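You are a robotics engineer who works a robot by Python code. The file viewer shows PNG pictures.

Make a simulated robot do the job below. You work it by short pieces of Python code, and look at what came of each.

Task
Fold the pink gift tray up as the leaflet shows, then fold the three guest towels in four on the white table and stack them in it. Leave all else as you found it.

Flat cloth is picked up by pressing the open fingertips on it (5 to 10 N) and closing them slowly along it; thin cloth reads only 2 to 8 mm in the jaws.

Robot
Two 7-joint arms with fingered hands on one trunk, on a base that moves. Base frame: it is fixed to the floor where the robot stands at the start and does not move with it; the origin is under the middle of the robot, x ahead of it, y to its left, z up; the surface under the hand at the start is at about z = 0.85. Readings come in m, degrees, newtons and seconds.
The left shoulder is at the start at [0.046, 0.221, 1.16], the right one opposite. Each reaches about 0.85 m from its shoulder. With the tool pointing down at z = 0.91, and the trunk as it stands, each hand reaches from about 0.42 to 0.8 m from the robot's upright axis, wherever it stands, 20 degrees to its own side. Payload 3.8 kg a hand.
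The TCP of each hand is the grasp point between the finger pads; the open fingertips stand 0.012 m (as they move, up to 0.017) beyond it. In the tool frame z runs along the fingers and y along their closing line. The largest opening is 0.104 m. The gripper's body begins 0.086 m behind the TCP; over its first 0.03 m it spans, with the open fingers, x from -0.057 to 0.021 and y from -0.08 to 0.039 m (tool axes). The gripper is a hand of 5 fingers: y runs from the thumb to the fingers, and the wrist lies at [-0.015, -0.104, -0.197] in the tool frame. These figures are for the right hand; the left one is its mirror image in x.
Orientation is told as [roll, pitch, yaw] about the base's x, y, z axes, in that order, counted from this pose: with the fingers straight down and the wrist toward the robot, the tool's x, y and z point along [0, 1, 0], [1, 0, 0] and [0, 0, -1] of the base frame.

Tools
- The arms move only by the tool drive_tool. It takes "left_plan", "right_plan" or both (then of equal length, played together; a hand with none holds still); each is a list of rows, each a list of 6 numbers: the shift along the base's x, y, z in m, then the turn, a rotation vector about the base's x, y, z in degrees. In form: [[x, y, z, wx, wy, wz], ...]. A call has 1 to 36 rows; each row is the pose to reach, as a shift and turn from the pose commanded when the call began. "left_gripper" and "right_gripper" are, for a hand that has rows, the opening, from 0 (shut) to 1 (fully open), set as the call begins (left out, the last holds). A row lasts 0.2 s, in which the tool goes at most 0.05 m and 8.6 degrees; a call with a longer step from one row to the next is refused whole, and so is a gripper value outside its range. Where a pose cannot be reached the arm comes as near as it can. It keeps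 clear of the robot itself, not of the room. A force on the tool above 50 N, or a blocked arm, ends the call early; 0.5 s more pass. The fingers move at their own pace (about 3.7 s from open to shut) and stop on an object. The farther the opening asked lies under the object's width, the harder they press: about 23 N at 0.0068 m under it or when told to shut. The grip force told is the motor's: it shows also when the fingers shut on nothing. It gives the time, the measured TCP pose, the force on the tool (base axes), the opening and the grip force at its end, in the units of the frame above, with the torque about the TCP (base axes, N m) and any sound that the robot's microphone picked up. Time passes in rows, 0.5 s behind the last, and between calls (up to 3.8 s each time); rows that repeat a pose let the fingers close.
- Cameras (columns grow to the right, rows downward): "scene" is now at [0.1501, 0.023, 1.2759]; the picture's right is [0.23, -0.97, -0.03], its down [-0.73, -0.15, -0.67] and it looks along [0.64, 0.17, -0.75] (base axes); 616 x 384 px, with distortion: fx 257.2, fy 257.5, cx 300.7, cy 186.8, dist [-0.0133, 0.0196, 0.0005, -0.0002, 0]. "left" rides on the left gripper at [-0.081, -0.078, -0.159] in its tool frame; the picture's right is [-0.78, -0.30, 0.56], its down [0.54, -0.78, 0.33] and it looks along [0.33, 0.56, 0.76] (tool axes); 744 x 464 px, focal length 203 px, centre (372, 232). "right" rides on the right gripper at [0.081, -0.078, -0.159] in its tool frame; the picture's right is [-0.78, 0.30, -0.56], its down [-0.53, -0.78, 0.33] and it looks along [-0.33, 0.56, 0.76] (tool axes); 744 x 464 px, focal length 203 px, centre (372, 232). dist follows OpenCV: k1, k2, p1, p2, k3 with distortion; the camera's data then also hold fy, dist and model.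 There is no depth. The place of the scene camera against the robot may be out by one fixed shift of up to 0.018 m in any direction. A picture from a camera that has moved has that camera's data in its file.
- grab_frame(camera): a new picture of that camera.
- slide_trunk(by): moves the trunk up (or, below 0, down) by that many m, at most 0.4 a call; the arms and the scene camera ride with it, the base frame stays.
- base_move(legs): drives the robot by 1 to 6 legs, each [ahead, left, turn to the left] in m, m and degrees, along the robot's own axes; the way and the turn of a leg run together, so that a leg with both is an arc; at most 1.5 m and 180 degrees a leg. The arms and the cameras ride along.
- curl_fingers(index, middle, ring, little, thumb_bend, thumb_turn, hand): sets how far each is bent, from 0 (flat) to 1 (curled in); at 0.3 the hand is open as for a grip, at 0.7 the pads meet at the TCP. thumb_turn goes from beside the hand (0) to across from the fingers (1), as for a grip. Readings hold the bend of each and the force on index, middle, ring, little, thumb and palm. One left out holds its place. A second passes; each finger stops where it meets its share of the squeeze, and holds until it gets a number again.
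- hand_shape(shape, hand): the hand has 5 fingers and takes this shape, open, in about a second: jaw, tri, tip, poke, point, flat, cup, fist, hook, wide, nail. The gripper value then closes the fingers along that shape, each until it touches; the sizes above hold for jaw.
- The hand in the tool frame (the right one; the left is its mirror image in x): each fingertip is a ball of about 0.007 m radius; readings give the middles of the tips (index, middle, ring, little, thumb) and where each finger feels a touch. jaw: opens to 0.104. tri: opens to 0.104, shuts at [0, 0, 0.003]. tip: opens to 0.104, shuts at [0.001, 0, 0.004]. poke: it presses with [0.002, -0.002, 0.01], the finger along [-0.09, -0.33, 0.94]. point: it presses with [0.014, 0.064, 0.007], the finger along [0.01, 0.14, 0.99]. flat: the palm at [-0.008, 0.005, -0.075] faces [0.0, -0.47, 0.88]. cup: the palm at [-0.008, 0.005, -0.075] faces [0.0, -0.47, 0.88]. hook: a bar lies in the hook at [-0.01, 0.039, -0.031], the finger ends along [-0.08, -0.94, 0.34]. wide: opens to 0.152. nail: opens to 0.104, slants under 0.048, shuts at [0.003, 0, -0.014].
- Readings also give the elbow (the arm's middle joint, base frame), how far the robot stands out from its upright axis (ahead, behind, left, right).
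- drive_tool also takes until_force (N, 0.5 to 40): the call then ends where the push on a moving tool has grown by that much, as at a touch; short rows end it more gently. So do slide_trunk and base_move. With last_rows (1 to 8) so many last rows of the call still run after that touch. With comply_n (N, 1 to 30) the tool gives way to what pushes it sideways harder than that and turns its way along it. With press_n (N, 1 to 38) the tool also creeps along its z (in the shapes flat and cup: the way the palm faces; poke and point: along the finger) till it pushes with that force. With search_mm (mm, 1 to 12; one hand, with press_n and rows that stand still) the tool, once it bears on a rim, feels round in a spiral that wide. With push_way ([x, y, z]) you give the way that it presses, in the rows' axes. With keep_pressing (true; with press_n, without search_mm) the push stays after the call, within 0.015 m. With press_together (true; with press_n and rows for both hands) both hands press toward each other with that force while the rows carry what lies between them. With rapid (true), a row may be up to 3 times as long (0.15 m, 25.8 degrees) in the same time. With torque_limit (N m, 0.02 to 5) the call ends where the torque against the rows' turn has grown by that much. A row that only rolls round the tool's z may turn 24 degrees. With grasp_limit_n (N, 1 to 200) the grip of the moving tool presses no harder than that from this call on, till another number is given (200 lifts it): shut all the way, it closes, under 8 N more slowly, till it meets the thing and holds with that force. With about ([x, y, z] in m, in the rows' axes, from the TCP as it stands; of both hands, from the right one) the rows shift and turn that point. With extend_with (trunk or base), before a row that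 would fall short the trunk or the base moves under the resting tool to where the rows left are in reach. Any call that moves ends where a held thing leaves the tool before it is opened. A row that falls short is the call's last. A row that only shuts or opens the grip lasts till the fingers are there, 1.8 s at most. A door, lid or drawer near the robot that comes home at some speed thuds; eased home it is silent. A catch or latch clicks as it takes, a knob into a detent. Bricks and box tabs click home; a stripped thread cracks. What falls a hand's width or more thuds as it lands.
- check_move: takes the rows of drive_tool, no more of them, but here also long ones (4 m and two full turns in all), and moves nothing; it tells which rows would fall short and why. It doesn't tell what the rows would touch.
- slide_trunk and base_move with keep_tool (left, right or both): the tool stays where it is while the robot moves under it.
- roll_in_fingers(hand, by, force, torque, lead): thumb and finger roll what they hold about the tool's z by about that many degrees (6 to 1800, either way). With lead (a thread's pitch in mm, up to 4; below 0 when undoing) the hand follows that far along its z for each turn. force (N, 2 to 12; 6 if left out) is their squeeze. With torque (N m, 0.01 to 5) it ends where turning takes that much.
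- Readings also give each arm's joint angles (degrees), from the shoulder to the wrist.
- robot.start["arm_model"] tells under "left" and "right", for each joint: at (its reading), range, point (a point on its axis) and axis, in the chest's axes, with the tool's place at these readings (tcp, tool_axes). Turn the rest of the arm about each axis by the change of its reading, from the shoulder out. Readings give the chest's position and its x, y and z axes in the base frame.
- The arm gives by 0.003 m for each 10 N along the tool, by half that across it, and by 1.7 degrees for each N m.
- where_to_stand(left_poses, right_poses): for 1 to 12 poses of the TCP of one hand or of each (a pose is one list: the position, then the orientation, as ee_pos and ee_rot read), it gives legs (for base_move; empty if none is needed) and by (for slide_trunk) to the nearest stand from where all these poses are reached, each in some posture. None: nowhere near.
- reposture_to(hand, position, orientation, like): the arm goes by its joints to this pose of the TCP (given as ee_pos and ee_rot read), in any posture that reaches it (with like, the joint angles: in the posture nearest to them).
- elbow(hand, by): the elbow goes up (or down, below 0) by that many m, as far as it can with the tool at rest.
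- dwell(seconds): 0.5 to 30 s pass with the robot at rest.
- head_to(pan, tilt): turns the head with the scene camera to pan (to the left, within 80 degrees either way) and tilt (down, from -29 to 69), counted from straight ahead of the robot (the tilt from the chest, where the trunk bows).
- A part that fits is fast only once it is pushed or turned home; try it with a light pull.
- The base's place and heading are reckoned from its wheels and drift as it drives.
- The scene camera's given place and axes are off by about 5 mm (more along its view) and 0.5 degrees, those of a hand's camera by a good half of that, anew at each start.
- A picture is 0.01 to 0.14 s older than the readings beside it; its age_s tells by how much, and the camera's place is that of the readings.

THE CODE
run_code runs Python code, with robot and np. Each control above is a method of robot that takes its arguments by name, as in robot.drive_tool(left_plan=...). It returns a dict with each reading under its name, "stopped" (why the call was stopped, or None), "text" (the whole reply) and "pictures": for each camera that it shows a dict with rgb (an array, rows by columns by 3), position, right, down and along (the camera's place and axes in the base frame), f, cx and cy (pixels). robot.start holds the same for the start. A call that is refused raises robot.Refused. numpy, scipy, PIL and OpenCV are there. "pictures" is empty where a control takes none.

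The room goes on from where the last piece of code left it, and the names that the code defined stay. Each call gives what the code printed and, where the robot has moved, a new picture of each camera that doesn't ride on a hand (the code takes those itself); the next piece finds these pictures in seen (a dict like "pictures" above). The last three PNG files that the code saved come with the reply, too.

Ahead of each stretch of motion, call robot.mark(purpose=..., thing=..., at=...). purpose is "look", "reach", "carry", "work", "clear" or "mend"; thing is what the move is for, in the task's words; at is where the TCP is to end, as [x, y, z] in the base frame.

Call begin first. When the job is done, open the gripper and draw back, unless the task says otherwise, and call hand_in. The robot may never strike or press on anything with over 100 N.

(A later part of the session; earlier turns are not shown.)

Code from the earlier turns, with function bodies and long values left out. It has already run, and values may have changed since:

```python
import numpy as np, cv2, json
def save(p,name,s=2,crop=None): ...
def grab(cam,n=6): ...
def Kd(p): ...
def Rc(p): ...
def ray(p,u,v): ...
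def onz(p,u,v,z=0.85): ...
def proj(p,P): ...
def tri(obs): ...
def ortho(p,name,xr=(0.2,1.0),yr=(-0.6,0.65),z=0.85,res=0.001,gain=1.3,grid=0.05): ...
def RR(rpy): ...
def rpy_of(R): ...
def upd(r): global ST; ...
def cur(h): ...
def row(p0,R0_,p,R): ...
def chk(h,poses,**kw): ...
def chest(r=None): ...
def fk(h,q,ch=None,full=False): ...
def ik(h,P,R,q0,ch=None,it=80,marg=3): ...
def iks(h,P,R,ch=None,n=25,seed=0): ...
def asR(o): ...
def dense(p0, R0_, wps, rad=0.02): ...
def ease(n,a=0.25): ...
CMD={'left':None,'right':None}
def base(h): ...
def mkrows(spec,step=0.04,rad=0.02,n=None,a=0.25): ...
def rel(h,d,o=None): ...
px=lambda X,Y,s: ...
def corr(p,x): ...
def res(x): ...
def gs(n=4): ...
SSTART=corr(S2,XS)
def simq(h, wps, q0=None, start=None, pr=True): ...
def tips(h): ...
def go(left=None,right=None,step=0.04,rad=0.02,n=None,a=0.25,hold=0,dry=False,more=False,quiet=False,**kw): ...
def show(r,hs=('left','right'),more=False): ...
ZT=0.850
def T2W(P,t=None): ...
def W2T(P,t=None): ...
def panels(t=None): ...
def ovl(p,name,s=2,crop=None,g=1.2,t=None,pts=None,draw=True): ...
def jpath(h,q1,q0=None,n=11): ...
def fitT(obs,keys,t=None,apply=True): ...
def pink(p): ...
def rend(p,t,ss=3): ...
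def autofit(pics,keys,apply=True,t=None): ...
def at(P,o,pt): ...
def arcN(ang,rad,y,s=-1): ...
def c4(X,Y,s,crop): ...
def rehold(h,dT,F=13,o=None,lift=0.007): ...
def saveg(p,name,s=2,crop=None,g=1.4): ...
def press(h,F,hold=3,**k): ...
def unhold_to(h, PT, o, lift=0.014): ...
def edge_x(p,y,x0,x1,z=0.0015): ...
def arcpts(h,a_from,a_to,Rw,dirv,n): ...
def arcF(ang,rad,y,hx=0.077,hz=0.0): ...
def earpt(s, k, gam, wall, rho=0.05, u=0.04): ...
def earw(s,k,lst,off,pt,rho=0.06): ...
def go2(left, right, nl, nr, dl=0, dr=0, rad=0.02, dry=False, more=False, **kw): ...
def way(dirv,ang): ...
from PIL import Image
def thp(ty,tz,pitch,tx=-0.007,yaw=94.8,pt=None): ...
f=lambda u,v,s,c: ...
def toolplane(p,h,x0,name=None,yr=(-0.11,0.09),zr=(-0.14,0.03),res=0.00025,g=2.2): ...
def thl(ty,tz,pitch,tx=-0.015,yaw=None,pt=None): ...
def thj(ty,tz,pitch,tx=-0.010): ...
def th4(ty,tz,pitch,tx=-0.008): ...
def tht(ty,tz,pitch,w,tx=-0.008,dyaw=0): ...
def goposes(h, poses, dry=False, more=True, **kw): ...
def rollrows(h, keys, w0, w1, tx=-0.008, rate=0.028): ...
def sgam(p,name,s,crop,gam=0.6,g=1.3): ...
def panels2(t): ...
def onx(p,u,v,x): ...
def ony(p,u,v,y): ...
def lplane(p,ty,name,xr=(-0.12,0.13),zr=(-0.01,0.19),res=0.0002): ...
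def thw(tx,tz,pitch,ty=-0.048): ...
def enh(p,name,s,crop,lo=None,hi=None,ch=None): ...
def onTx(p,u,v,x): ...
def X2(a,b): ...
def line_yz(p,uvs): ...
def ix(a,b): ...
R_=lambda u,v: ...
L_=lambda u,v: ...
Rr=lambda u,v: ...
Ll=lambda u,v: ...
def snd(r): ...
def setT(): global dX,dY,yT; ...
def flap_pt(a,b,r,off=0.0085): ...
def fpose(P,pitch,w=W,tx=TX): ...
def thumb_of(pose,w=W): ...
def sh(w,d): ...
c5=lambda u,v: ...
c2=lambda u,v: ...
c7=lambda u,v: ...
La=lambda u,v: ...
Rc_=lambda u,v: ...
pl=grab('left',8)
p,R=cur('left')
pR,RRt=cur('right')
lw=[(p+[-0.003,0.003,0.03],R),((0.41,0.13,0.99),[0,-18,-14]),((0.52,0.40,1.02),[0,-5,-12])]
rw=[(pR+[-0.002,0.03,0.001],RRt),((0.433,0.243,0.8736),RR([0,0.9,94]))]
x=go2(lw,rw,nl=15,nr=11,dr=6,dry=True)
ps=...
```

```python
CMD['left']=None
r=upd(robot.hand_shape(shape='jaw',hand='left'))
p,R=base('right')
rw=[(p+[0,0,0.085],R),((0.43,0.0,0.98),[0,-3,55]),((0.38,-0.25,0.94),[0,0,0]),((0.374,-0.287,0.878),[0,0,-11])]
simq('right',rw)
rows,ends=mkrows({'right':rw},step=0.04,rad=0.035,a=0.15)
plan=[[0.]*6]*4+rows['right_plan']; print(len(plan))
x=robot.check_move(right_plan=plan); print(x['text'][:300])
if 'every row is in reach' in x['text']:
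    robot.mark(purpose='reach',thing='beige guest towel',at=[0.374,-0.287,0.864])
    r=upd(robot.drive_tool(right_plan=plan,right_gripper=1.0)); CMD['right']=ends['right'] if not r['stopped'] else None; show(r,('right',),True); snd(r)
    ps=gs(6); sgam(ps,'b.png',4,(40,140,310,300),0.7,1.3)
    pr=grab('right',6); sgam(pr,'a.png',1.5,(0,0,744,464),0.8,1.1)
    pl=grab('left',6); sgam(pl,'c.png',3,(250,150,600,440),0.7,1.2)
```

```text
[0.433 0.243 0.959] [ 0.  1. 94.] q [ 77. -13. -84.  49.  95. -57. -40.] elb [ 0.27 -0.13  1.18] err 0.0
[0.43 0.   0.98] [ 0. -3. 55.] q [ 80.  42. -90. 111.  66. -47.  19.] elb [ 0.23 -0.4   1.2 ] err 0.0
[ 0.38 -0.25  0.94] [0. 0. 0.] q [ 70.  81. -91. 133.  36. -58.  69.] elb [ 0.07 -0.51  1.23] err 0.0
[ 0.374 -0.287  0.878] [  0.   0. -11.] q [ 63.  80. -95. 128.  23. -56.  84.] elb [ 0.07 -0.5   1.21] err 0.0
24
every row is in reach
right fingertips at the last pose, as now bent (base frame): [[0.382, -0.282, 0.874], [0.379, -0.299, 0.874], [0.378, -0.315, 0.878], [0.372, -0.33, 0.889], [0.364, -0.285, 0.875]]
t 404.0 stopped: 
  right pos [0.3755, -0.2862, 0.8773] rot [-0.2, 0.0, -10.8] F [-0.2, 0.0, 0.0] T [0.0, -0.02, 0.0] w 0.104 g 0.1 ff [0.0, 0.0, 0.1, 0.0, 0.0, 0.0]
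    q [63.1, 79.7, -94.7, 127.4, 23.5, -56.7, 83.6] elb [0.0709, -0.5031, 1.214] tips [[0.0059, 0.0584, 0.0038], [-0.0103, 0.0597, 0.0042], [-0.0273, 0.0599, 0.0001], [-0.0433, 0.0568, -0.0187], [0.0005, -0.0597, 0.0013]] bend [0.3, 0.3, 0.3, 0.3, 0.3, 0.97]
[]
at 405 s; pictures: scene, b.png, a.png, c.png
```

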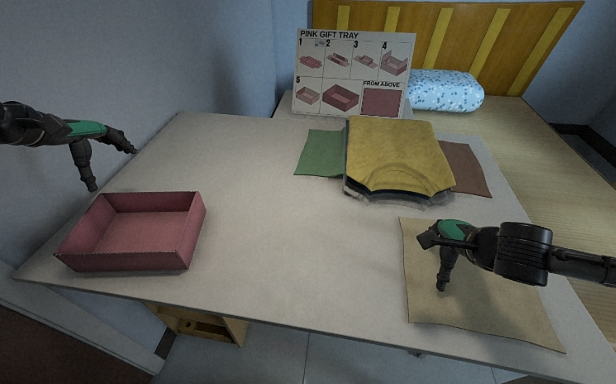

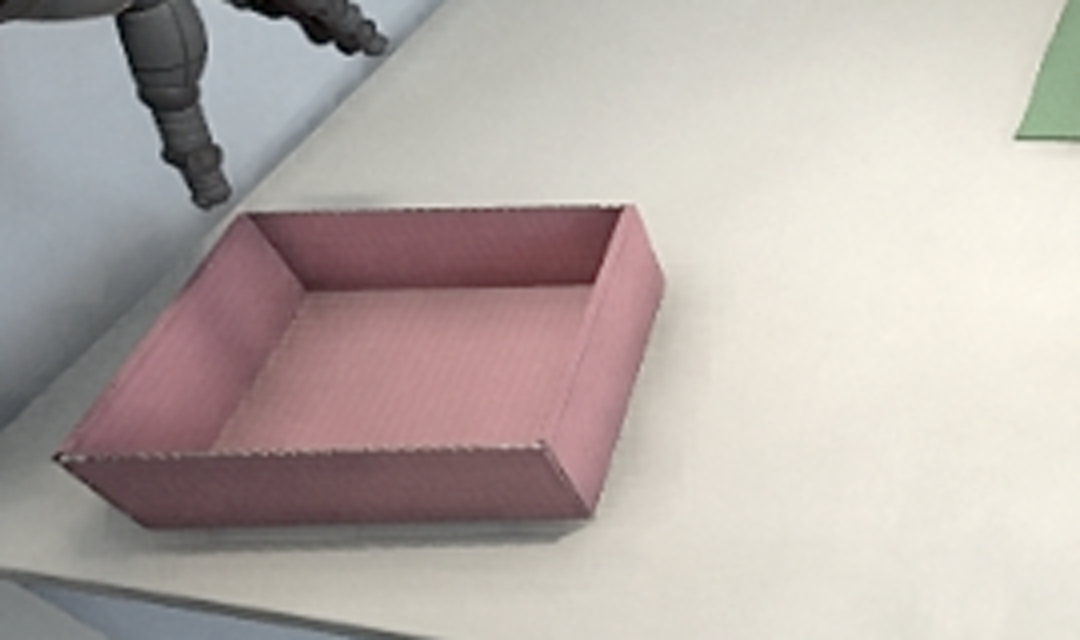

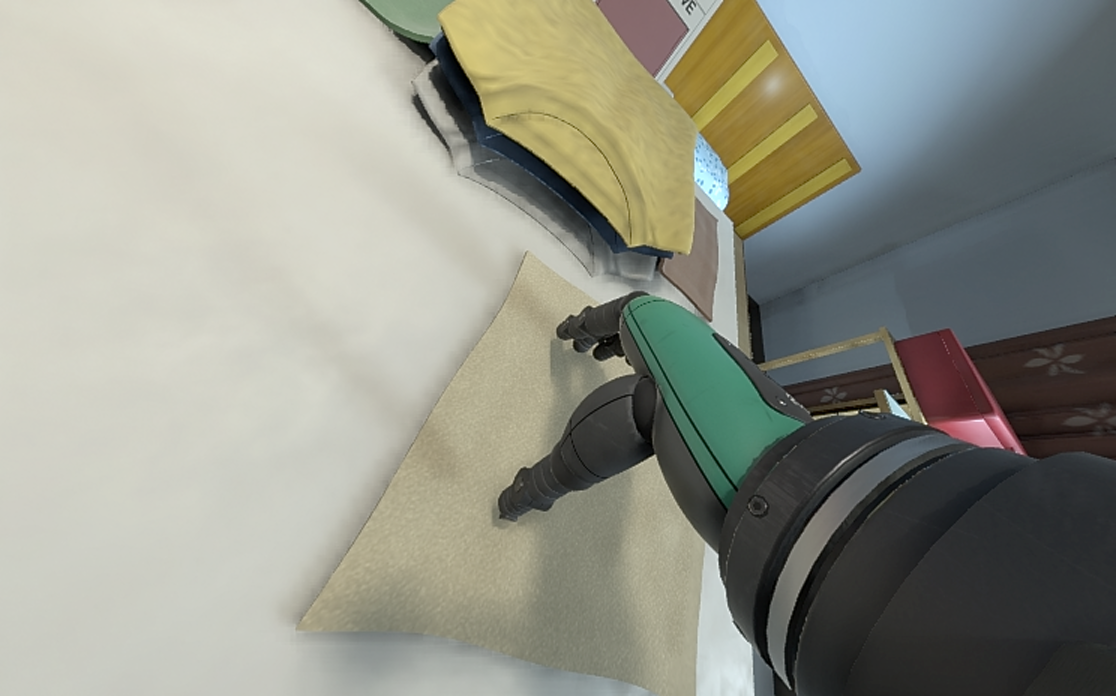

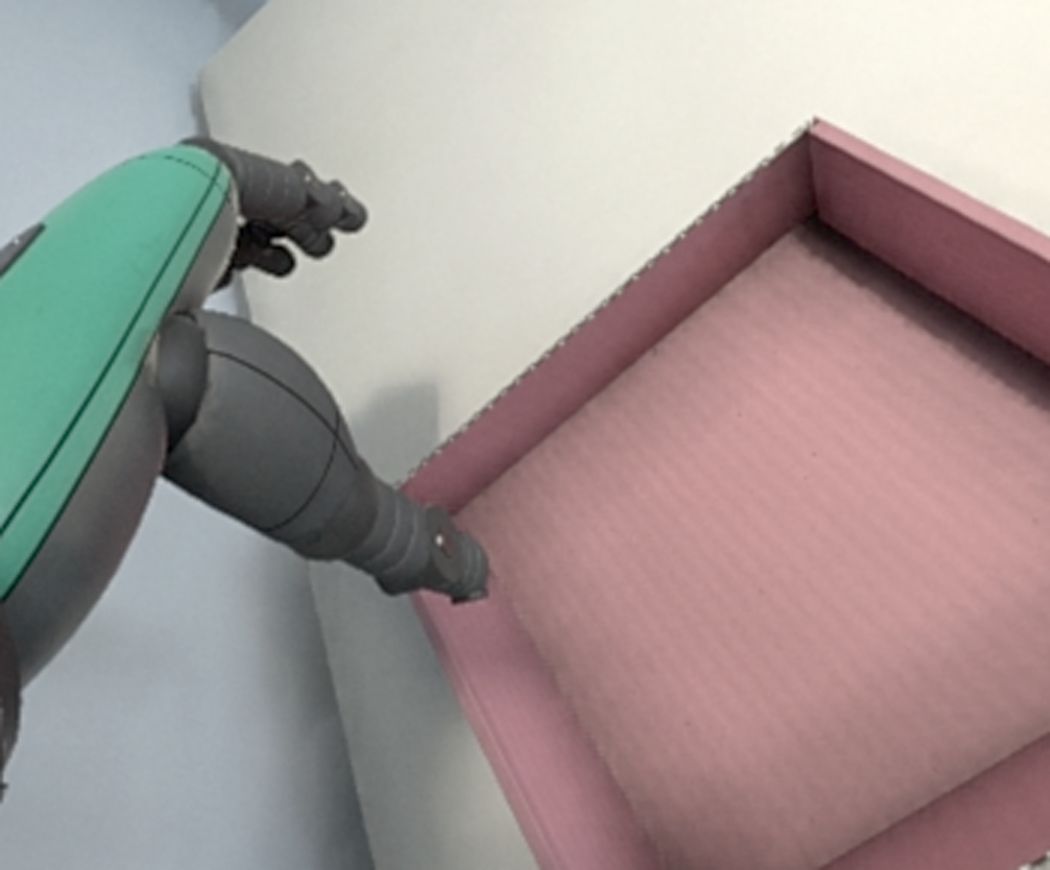

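```python
SP0=gs(10)
r=go(right=[((0.374,-0.287,0.8635),[0,-1,-11])],n=2,until_force=2.5)
zt=base('right')[0][2]; print(zt)
robot.mark(purpose='carry',thing='beige guest towel: slide it to the free middle of the table',at=[0.49,0.097,0.864])
path=[((0.382,-0.10,zt),[0,-1,-9]),((0.405,0.07,zt),[0,-1,-3]),((0.49,0.097,zt),[0,-1,1])]
r=go(right=path,step=0.03,rad=0.06,press_n=3.5,push_way=[0,0,-1],more=True)
ps=gs(6); ortho(ps,'b.png',xr=(0.2,0.8),yr=(-0.35,0.35),res=0.0007,gain=1.5)
pr=grab('right',6); sgam(pr,'a.png',1.5,(0,0,744,464),0.8,1.1)
```

```text
t 408.3 stopped: 
  right pos [0.3756, -0.2865, 0.8641] rot [0.0, -0.8, -11.2] F [-0.6, -0.1, 1.5] T [-0.05, -0.09, -0.02] w 0.104 g 0.0 ff [0.0, 0.0, 0.0, 0.0, 0.0, 0.0]
0.8635
t 412.4 stopped: 
  right pos [0.4907, 0.0982, 0.862] rot [0.1, -0.8, 1.0] F [-1.1, 0.2, 2.0] T [-0.01, -0.05, -0.01] w 0.0949 g 0.0 ff [0.1, 0.0, 0.0, 0.0, 0.1, 0.1]
    q [60.6, 5.0, -84.2, 75.9, 21.7, -73.4, 76.9] elb [0.2521, -0.2182, 1.1029] tips [[0.0059, 0.0584, 0.0038], [-0.0103, 0.0597, 0.0042], [-0.0273, 0.0599, 0.0001], [-0.0433, 0.0568, -0.0187], [0.0002, -0.0558, 0.0021]] bend [0.3, 0.3, 0.3, 0.3, 0.37, 0.97]
at 413 s; pictures: scene, b.png, a.png
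```

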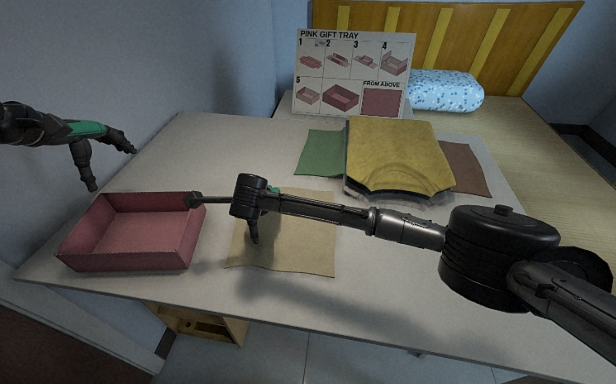

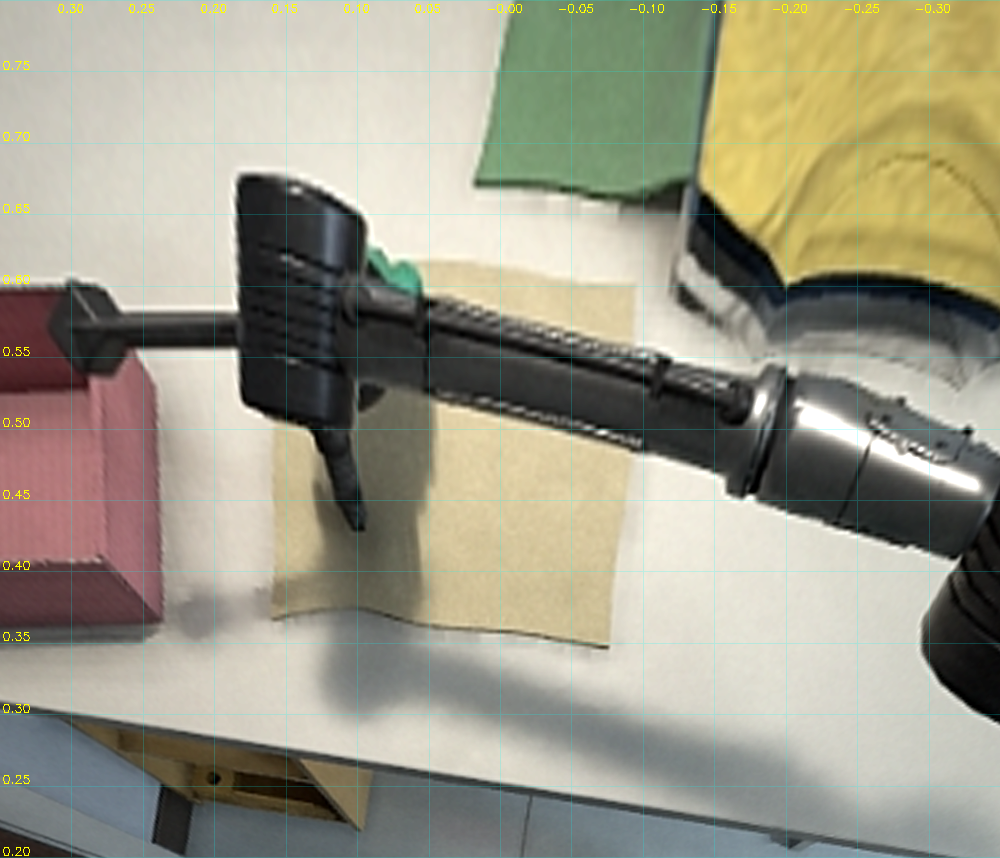

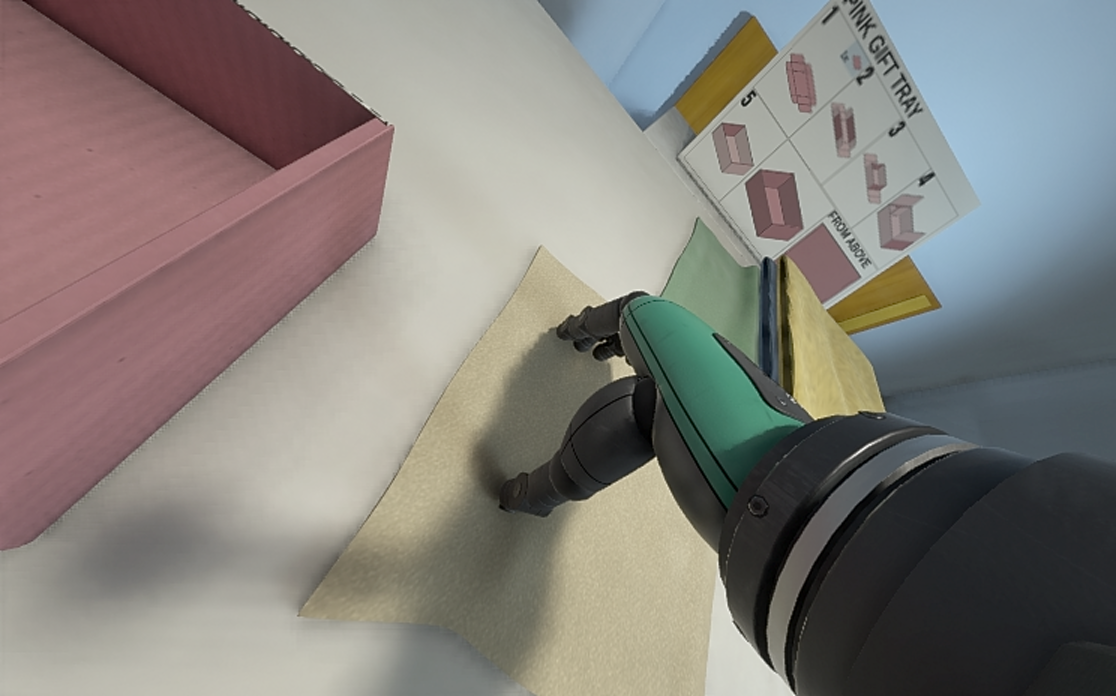

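```python
print(onz(pr,541/1.5,246/1.5,0.853),onz(pr,299/1.5,615/1.5,0.853))
def U(a): a=np.radians(a); return np.array([np.cos(a),np.sin(a),0]),np.array([-np.sin(a),np.cos(a),0])
FRc=np.array([0.601,-0.094,0]); FLc=np.array([0.622,0.150,0]); ya=-4.5; ux,uy=U(ya)
gR=FRc-0.035*ux+0.027*uy; gL=FLc-0.035*ux-0.027*uy
oRr=[0,0,ya+13]; oLl=[0,0,ya-13]
CMD['right']=None; CMD['left']=None
Z=lambda p,z:np.array([p[0],p[1],z])
lw=[(Z(gL,0.95)+[0,0.06,0],oLl),(Z(gL,0.88),oLl)]
rw=[rel('right',[0,-0.005,0.03]),(Z(gR,0.905),oRr),(Z(gR,0.88),oRr)]
simq('left',lw); simq('right',rw)
x=go2(lw,rw,nl=11,nr=10,dl=2,dry=True)
if 'every row is in reach' in x['text']:
    robot.mark(purpose='reach',thing='beige guest towel: its two far corners',at=Z(gR,0.864).round(3).tolist())
    r=go2(lw,rw,nl=11,nr=10,dl=2,left_gripper=0.43,right_gripper=0.43,more=True)
    ps=gs(6); ortho(ps,'b.png',xr=(0.25,0.8),yr=(-0.3,0.35),res=0.0007,gain=1.5)
    pr=grab('right',6); sgam(pr,'a.png',3,(200,100,560,400),0.8,1.1)
    pl=grab('left',6); sgam(pl,'c.png',3,(184,100,544,400),0.8,1.1)
```

```text
[0.61138247 0.1529223  0.853     ] [0.37109188 0.16133913 0.853     ]
[0.585 0.186 0.95 ] [  0.   0. -18.] q [ 40.  23. -23.  84.  33. -74.   3.] elb [0.19 0.33 1.05] err 0.0
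[0.585 0.126 0.88 ] [  0.   0. -18.] q [ 37.  16. -29.  77.  25. -65.   7.] elb [0.19 0.29 1.04] err 0.0
[0.491 0.093 0.892] [ 0. -1.  1.] q [ 63.   7. -83.  80.  24. -77.  76.] elb [ 0.26 -0.23  1.11] err 0.0
[ 0.568 -0.064  0.905] [0. 0. 8.] q [ 66.  28. -78.  82.  38. -60.  52.] elb [ 0.24 -0.34  1.14] err 0.0
[ 0.568 -0.064  0.88 ] [0. 0. 8.] q [ 64.  27. -79.  80.  37. -58.  53.] elb [ 0.24 -0.33  1.13] err 0.0
max step 0.034 1.0
max step 0.027 1.2
every row is in reach
left fingertips at the last pose, as now bent (base frame): [[0.639, 0.102, 0.877], [0.644, 0.118, 0.876], [0.649, 0.133, 0.879], [0.651, 0.149, 0.898], [0.527, 0.143, 0.88]]
right fingertips at the last pose, as now bent (base frame): [[0.625, -0.051, 0.876], [0.629, -0.068, 0.875], [0.632, -0.084, 0.879], [0.631, -0.1, 0.898], [0.513, -0.074, 0.877]]
t 418.4 stopped: 
  left pos [0.5855, 0.1253, 0.88] rot [0.2, 0.2, -17.8] F [0.2, 0.0, -0.4] T [-0.01, 0.0, 0.0] w 0.0447 g 0.0 ff [0.0, 0.0, 0.0, 0.0, 0.0, 0.0]
    q [37.4, 16.0, -28.9, 76.9, 25.0, -65.0, 6.2] elb [0.1861, 0.2881, 1.038] tips [[-0.0067, 0.0291, 0.004], [0.0116, 0.0287, 0.0029], [0.0273, 0.0295, 0.0013], [0.0423, 0.0319, -0.012], [-0.0007, -0.0299, 0.0029]] bend [0.53, 0.53, 0.53, 0.53, 0.54, 1.0]
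  right pos [0.5687, -0.0649, 0.8785] rot [0.0, -0.4, 8.4] F [-0.2, 0.1, -0.1] T [-0.01, -0.04, 0.0] w 0.0452 g 0.1 ff [0.1, 0.1, 0.0, 0.0, 0.0, 0.0]
    q [63.6, 27.5, -78.9, 79.7, 36.0, -57.1, 53.4] elb [0.242, -0.331, 1.1289] tips [[0.0067, 0.0299, 0.0048], [-0.0111, 0.0297, 0.0044], [-0.0281, 0.0296, 0.0002], [-0.0416, 0.0316, -0.0124], [0.0004, -0.03, 0.0036]] bend [0.53, 0.53, 0.52, 0.53, 0.53, 1.0]
at 418 s; pictures: scene, b.png, a.png, c.png
```

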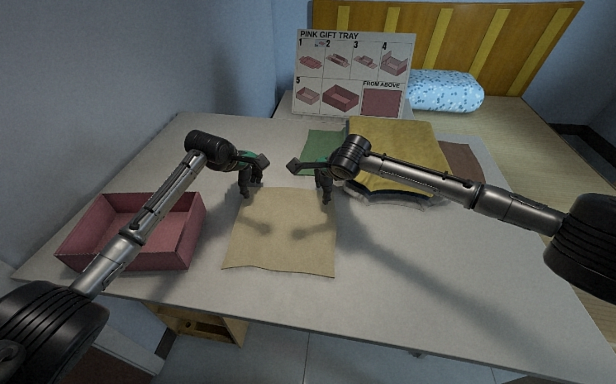

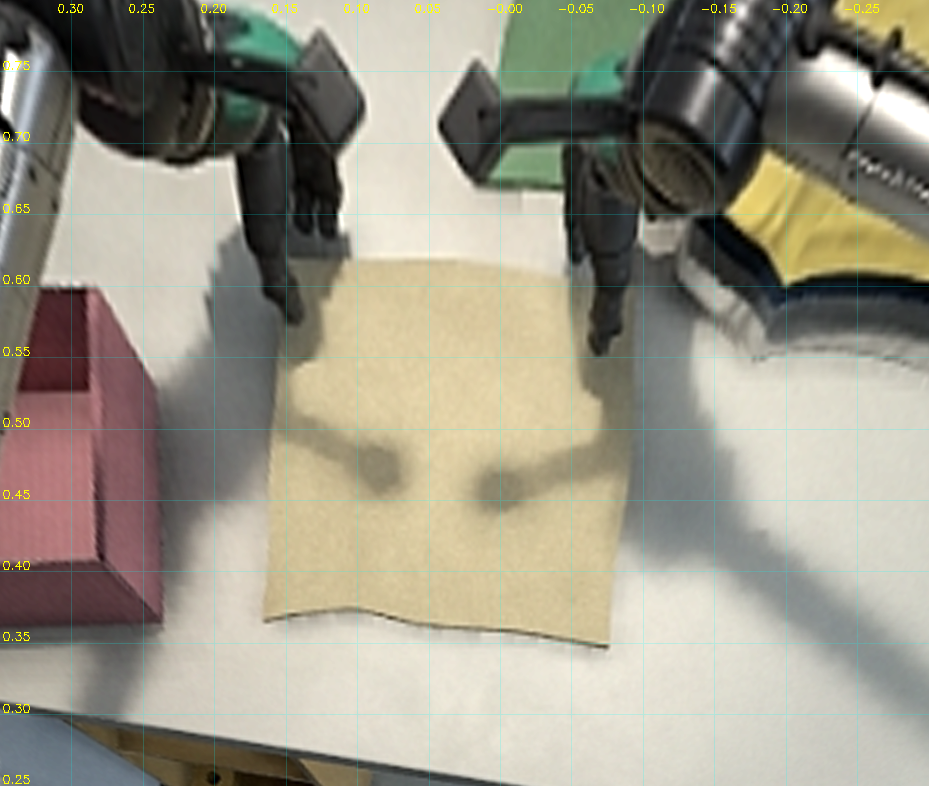

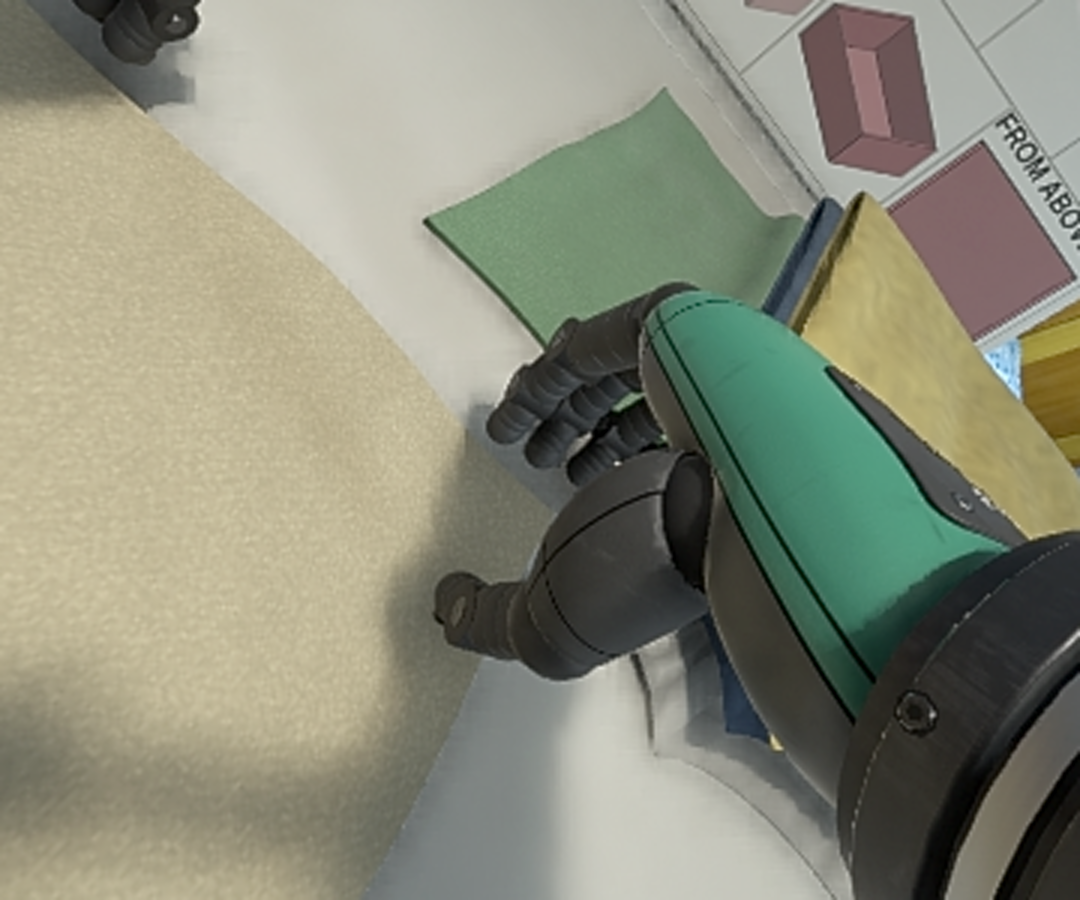

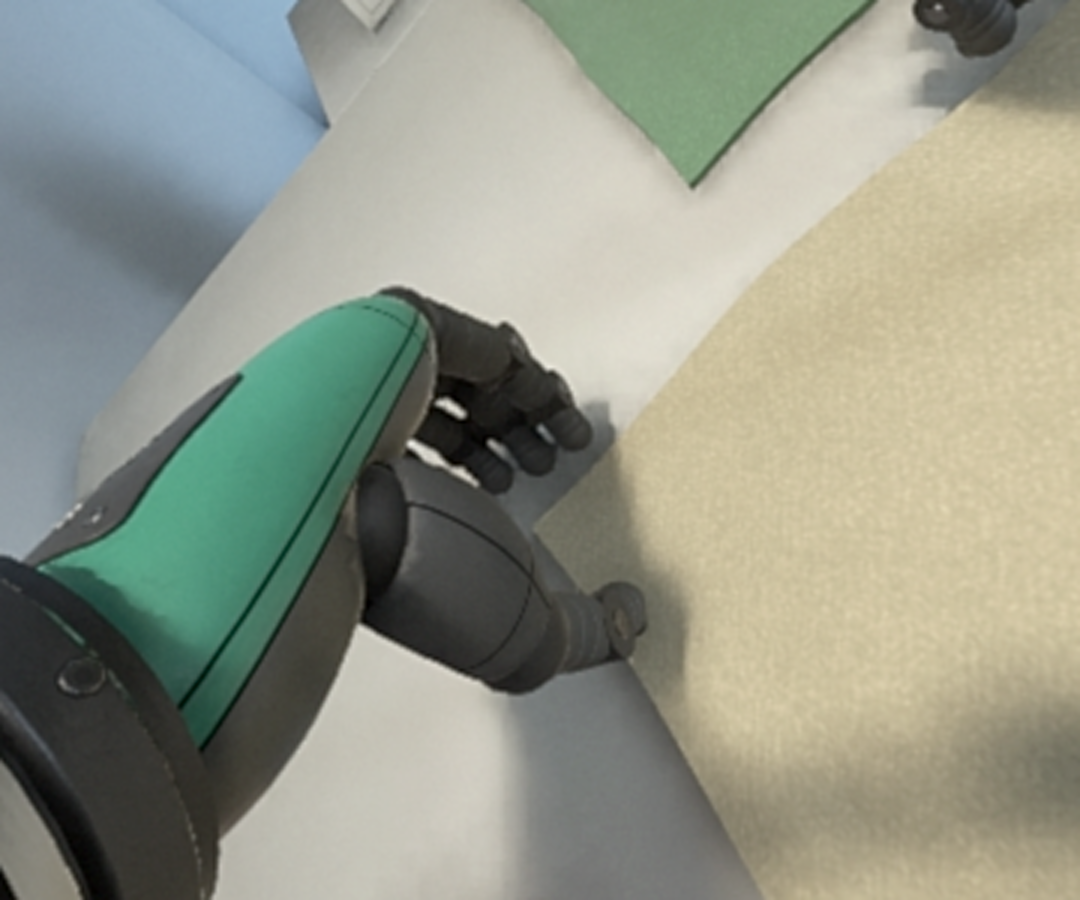

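```python
def foot(h,p,name,z=0.853,half=0.08,res=0.0003,gain=1.3,c=None):
    c=cur(h)[0] if c is None else c; xr=(c[0]-half,c[0]+half); yr=(c[1]-half,c[1]+half)
    im=ortho(p,None,xr=xr,yr=yr,z=z,res=res,gain=gain,grid=0.02)
    for t in tips(h): cv2.circle(im,(int((yr[1]-t[1])/res),int((xr[1]-t[0])/res)),int(0.007/res),(255,0,0),1)
    if name: Image.fromarray(im).save(name)
    return im
Image.fromarray(np.hstack([foot('left',pl,None)[:530,:530],foot('right',pr,None)[:530,:530]])).save('a.png')
```

```text
at 418 s; pictures: a.png
```

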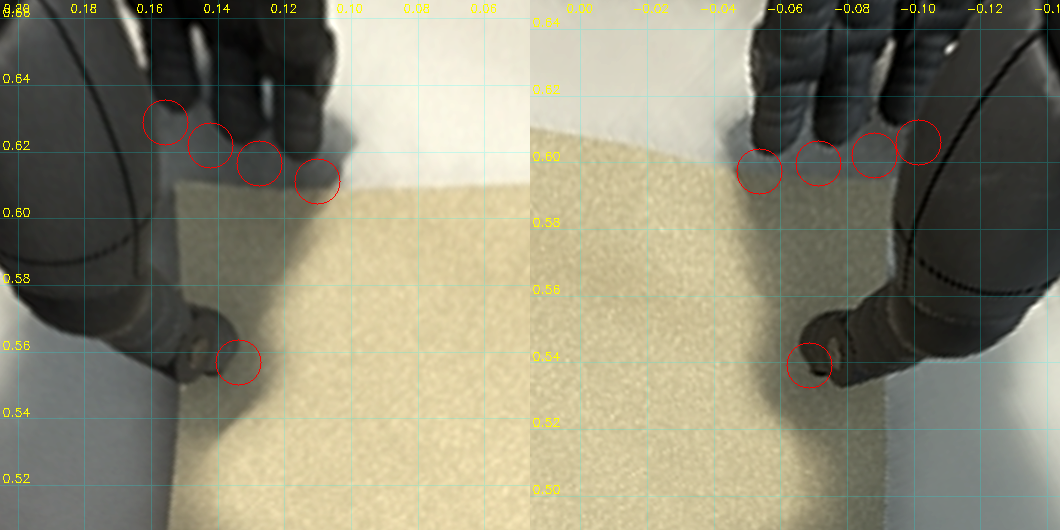

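```python
oLl=[0,-0.5,-13]; oRr=[0,-0.5,8.5]
gL=np.array([0.5725,0.1235,0]); gR=np.array([0.558,-0.0645,0])
robot.mark(purpose='reach',thing='beige guest towel: pinch its far corners',at=Z(gR,0.862).round(3).tolist())
r=go(left=[(Z(gL,0.872),oLl),(Z(gL,0.8635),oLl)],right=[(Z(gR,0.872),oRr),(Z(gR,0.8635),oRr)],n=3,rad=0.005,quiet=True)
r=go(left=[rel('left',[0,0,0])],right=[rel('right',[0,0,0])],n=1,hold=2,press_n=6)
r=go(left=[rel('left',[0,0,0])],right=[rel('right',[0,0,0])],n=1,hold=9,press_n=6,left_gripper=0,right_gripper=0,grasp_limit_n=15,more=True)
ps=gs(6); ortho(ps,'b.png',xr=(0.25,0.8),yr=(-0.3,0.35),res=0.0007,gain=1.5)
pr=grab('right',6); sgam(pr,'a.png',3,(200,100,560,400),0.8,1.1)
pl=grab('left',6); sgam(pl,'c.png',3,(184,100,544,400),0.8,1.1)
```

```text
t 420.4 stopped: 
  left pos [0.5727, 0.1232, 0.8652] rot [-0.2, -0.7, -13.4] F [-0.5, 0.9, 5.5] T [0.0, -0.07, 0.04] w 0.0452 g 0.0 ff [0.0, 0.1, 0.0, 0.1, 0.0, 0.0]
  right pos [0.5581, -0.0647, 0.863] rot [0.1, -0.7, 8.3] F [-0.2, -0.5, 5.8] T [0.0, -0.03, -0.02] w 0.0439 g 0.1 ff [0.0, 0.1, 0.0, 0.0, 0.0, 0.1]
  * left_mean force [0.02, 0.29, 4.73]
  * right_mean force [0.0, -0.11, 4.45]
t 425.0 stopped: 
  left pos [0.5719, 0.1217, 0.8657] rot [-0.3, -0.5, -13.4] F [-0.6, -1.8, 5.7] T [0.0, 0.09, 0.01] w 0.0 g 15.2 ff [0.1, 0.0, 0.1, 0.1, 0.0, 0.1]
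    q [33.5, 15.9, -28.9, 80.1, 20.2, -64.1, 12.5] elb [0.1708, 0.287, 1.025] tips [[-0.0054, 0.0056, 0.0042], [0.0115, 0.0029, 0.0026], [0.0269, 0.0001, -0.0002], [0.0425, 0.0018, -0.012], [-0.001, -0.0116, 0.0033]] bend [0.7, 0.71, 0.72, 0.72, 0.68, 1.0]
  right pos [0.5584, -0.0645, 0.8635] rot [0.2, -0.8, 8.3] F [0.5, 1.3, 6.1] T [-0.01, -0.03, -0.03] w 0.0 g 14.9 ff [0.0, 0.0, 0.0, 0.1, 0.1, 0.0]
    q [61.5, 28.0, -79.2, 80.8, 33.3, -56.1, 55.3] elb [0.2361, -0.333, 1.121] tips [[0.0096, 0.0029, 0.0047], [-0.011, 0.0036, 0.0045], [-0.0283, -0.0007, -0.0004], [-0.0424, 0.0015, -0.0117], [0.001, -0.0118, 0.0035]] bend [0.69, 0.7, 0.72, 0.72, 0.69, 1.0]
  * left_mean force [-0.79, -1.98, 5.78]
  * right_mean force [0.53, 1.24, 5.92]
at 425 s; pictures: scene, b.png, a.png, c.png
```

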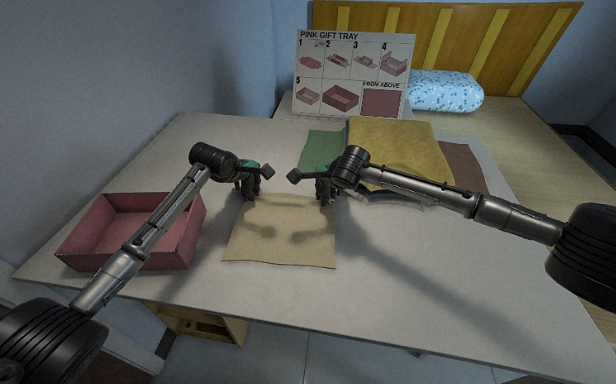

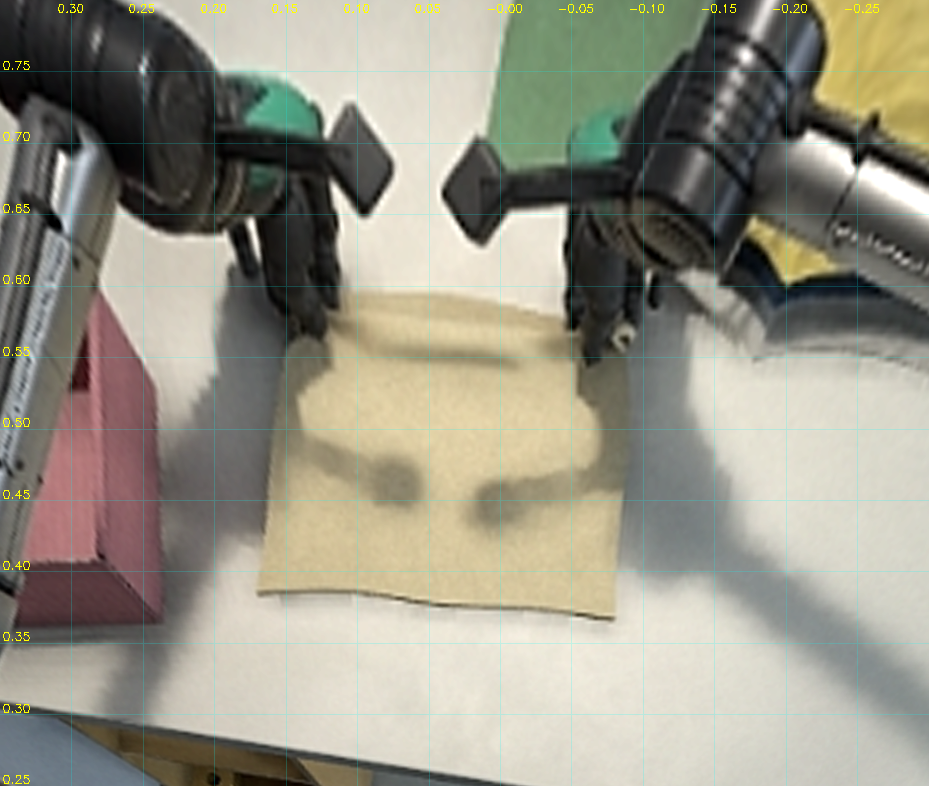

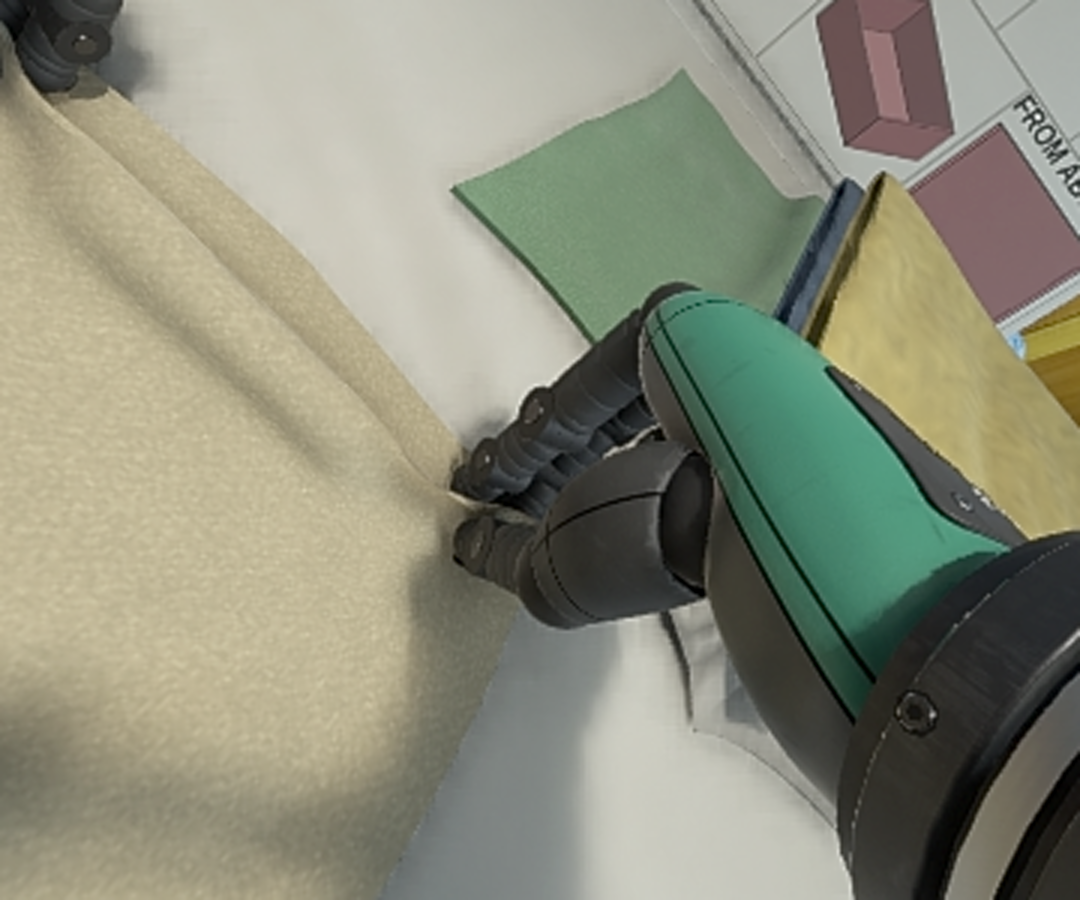

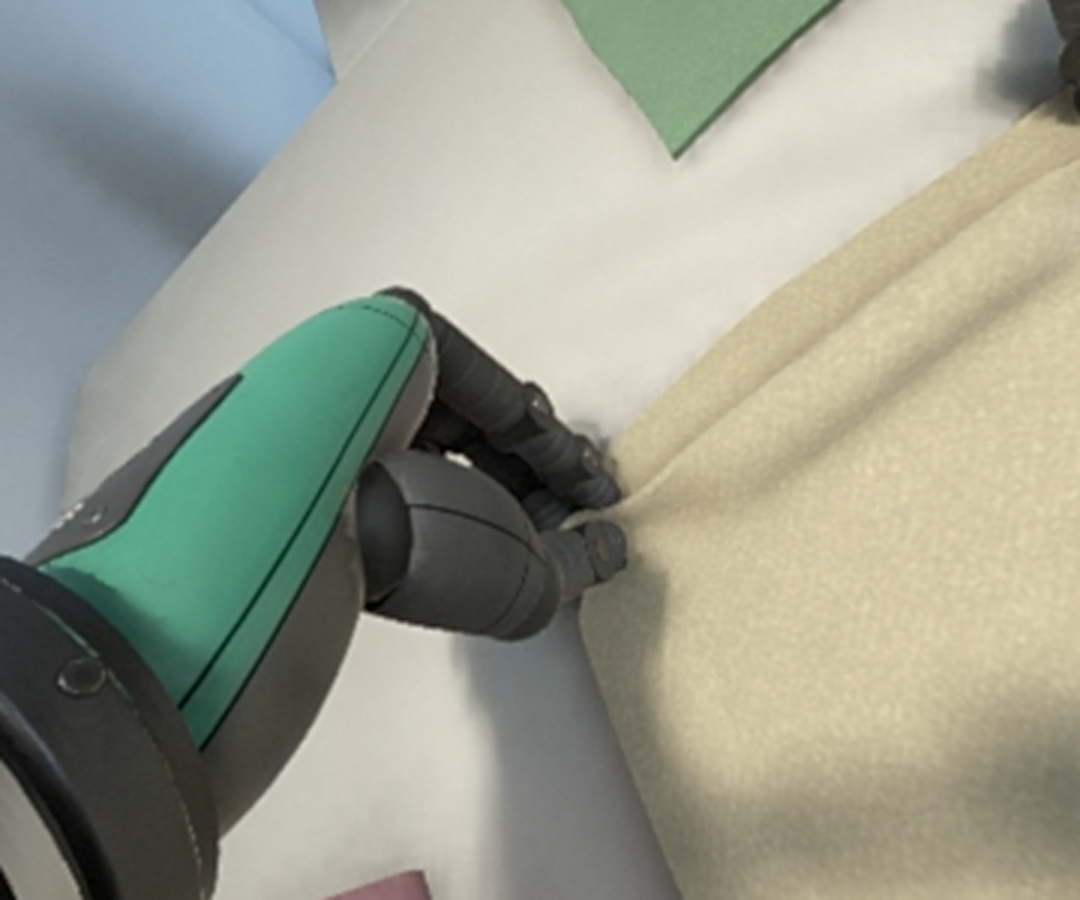

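```python
eL=np.array([0.385,0.168,0]); eR=np.array([0.367,-0.080,0])
def fp(h,s,hh,pitch):
    e,g,lat,yw=(eL,gL,-0.030,-13) if h=='left' else (eR,gR,0.0265,8.5)
    ux,uy=U(-4.2); P=e+s*ux+lat*uy
    return (Z(P,ZT+hh),[0,pitch,yw])
print(fp('left',0.19,0,0)[0],fp('right',0.19,0,0)[0])
lw=[fp('left',0.178,0.034,-3),fp('left',0.122,0.088,-15),fp('left',0.078,0.066,-27)]
rw=[fp('right',0.180,0.034,-3),fp('right',0.122,0.088,-15),fp('right',0.078,0.066,-27)]
simq('left',lw+[fp('left',0.044,0.027,-35)]); simq('right',rw+[fp('right',0.044,0.027,-35)])
go(left=lw+[fp('left',0.044,0.027,-35)],right=rw+[fp('right',0.044,0.027,-35)],step=0.02,dry=True)
robot.mark(purpose='work',thing='beige guest towel: first fold, far edge onto near edge',at=fp('right',0.044,0.027,-35)[0].round(3).tolist())
r=go(left=lw,right=rw,step=0.018,rad=0.03,more=True)
ps=gs(6); ortho(ps,'b.png',xr=(0.25,0.8),yr=(-0.3,0.35),res=0.0007,gain=1.5)
pr=grab('right',6); sgam(pr,'a.png',2,(60,0,560,464),0.8,1.1)
pl=grab('left',6); sgam(pl,'c.png',2,(184,0,684,464),0.8,1.1)
```

```text
[0.5722926  0.12416531 0.85      ] [ 0.55843056 -0.06748642  0.85      ]
[0.56  0.125 0.884] [ -0.  -3. -13.] q [ 30.  18. -28.  87.  19. -65.  15.] elb [0.16 0.3  1.02] err 0.0
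[0.504 0.129 0.938] [ -0. -15. -13.] q [ 16.  26. -24. 113.  14. -63.  21.] elb [0.09 0.34 1.  ] err 0.0
[0.461 0.132 0.916] [  0. -27. -13.] q [ -3.  28. -21. 121.  -0. -44.  27.] elb [0.   0.35 0.99] err 0.0
[0.427 0.135 0.877] [ -0. -35. -13.] q [-17.  23. -17. 119. -15. -24.  32.] elb [-0.06  0.33  0.99] err 0.0
[ 0.548 -0.067  0.884] [ 0. -3.  8.] q [ 62.  31. -79.  88.  31. -58.  58.] elb [ 0.23 -0.35  1.13] err 0.0
[ 0.491 -0.063  0.938] [  0. -15.   8.] q [ 58.  42. -79. 112.  13. -65.  72.] elb [ 0.2  -0.39  1.13] err 0.0
[ 0.447 -0.059  0.916] [  0. -27.   8.] q [ 48.  45. -84. 120. -14. -66.  86.] elb [ 0.16 -0.41  1.1 ] err 0.0
[ 0.413 -0.057  0.877] [  0. -35.   8.] q [ 40.  45. -89. 118. -37. -67.  97.] elb [ 0.14 -0.41  1.07] err 0.0
13 rows; every row is in reach
left fingertips at the last pose, as now bent (base frame): [[0.431, 0.127, 0.874], [0.433, 0.145, 0.874], [0.433, 0.161, 0.874], [0.431, 0.177, 0.885], [0.419, 0.135, 0.866]]
right fingertips at the last pose, as now bent (base frame): [[0.416, -0.047, 0.873], [0.42, -0.068, 0.874], [0.417, -0.086, 0.875], [0.414, -0.1, 0.886], [0.405, -0.058, 0.864]]
t 428.0 stopped: 
  left pos [0.4609, 0.1321, 0.9126] rot [-0.1, -26.8, -13.0] F [0.3, -0.5, -0.3] T [0.04, 0.02, 0.04] w 0.0 g 15.3 ff [0.0, 0.0, 0.0, 0.1, 0.1, 0.0]
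    q [-3.3, 27.6, -20.5, 121.4, -0.1, -43.8, 26.4] elb [0.0029, 0.347, 0.99] tips [[-0.0064, 0.0063, 0.0048], [0.0113, 0.0029, 0.0041], [0.0269, 0.0001, -0.0002], [0.0425, 0.0018, -0.012], [-0.001, -0.0099, 0.0026]] bend [0.68, 0.71, 0.72, 0.72, 0.69, 1.0]
  right pos [0.4472, -0.0599, 0.914] rot [-0.1, -27.3, 8.3] F [-0.2, 0.2, -0.3] T [0.01, -0.05, 0.0] w 0.0 g 15.0 ff [0.0, 0.0, 0.1, 0.0, 0.0, 0.0]
    q [46.9, 45.3, -82.7, 120.2, -15.0, -66.5, 85.2] elb [0.1619, -0.4081, 1.0951] tips [[0.0096, 0.0029, 0.0047], [-0.0108, 0.0045, 0.0056], [-0.0283, -0.0007, -0.0004], [-0.0424, 0.0015, -0.0117], [0.0013, -0.0108, 0.0037]] bend [0.68, 0.7, 0.72, 0.72, 0.69, 1.0]
at 428 s; pictures: scene, b.png, a.png, c.png
```

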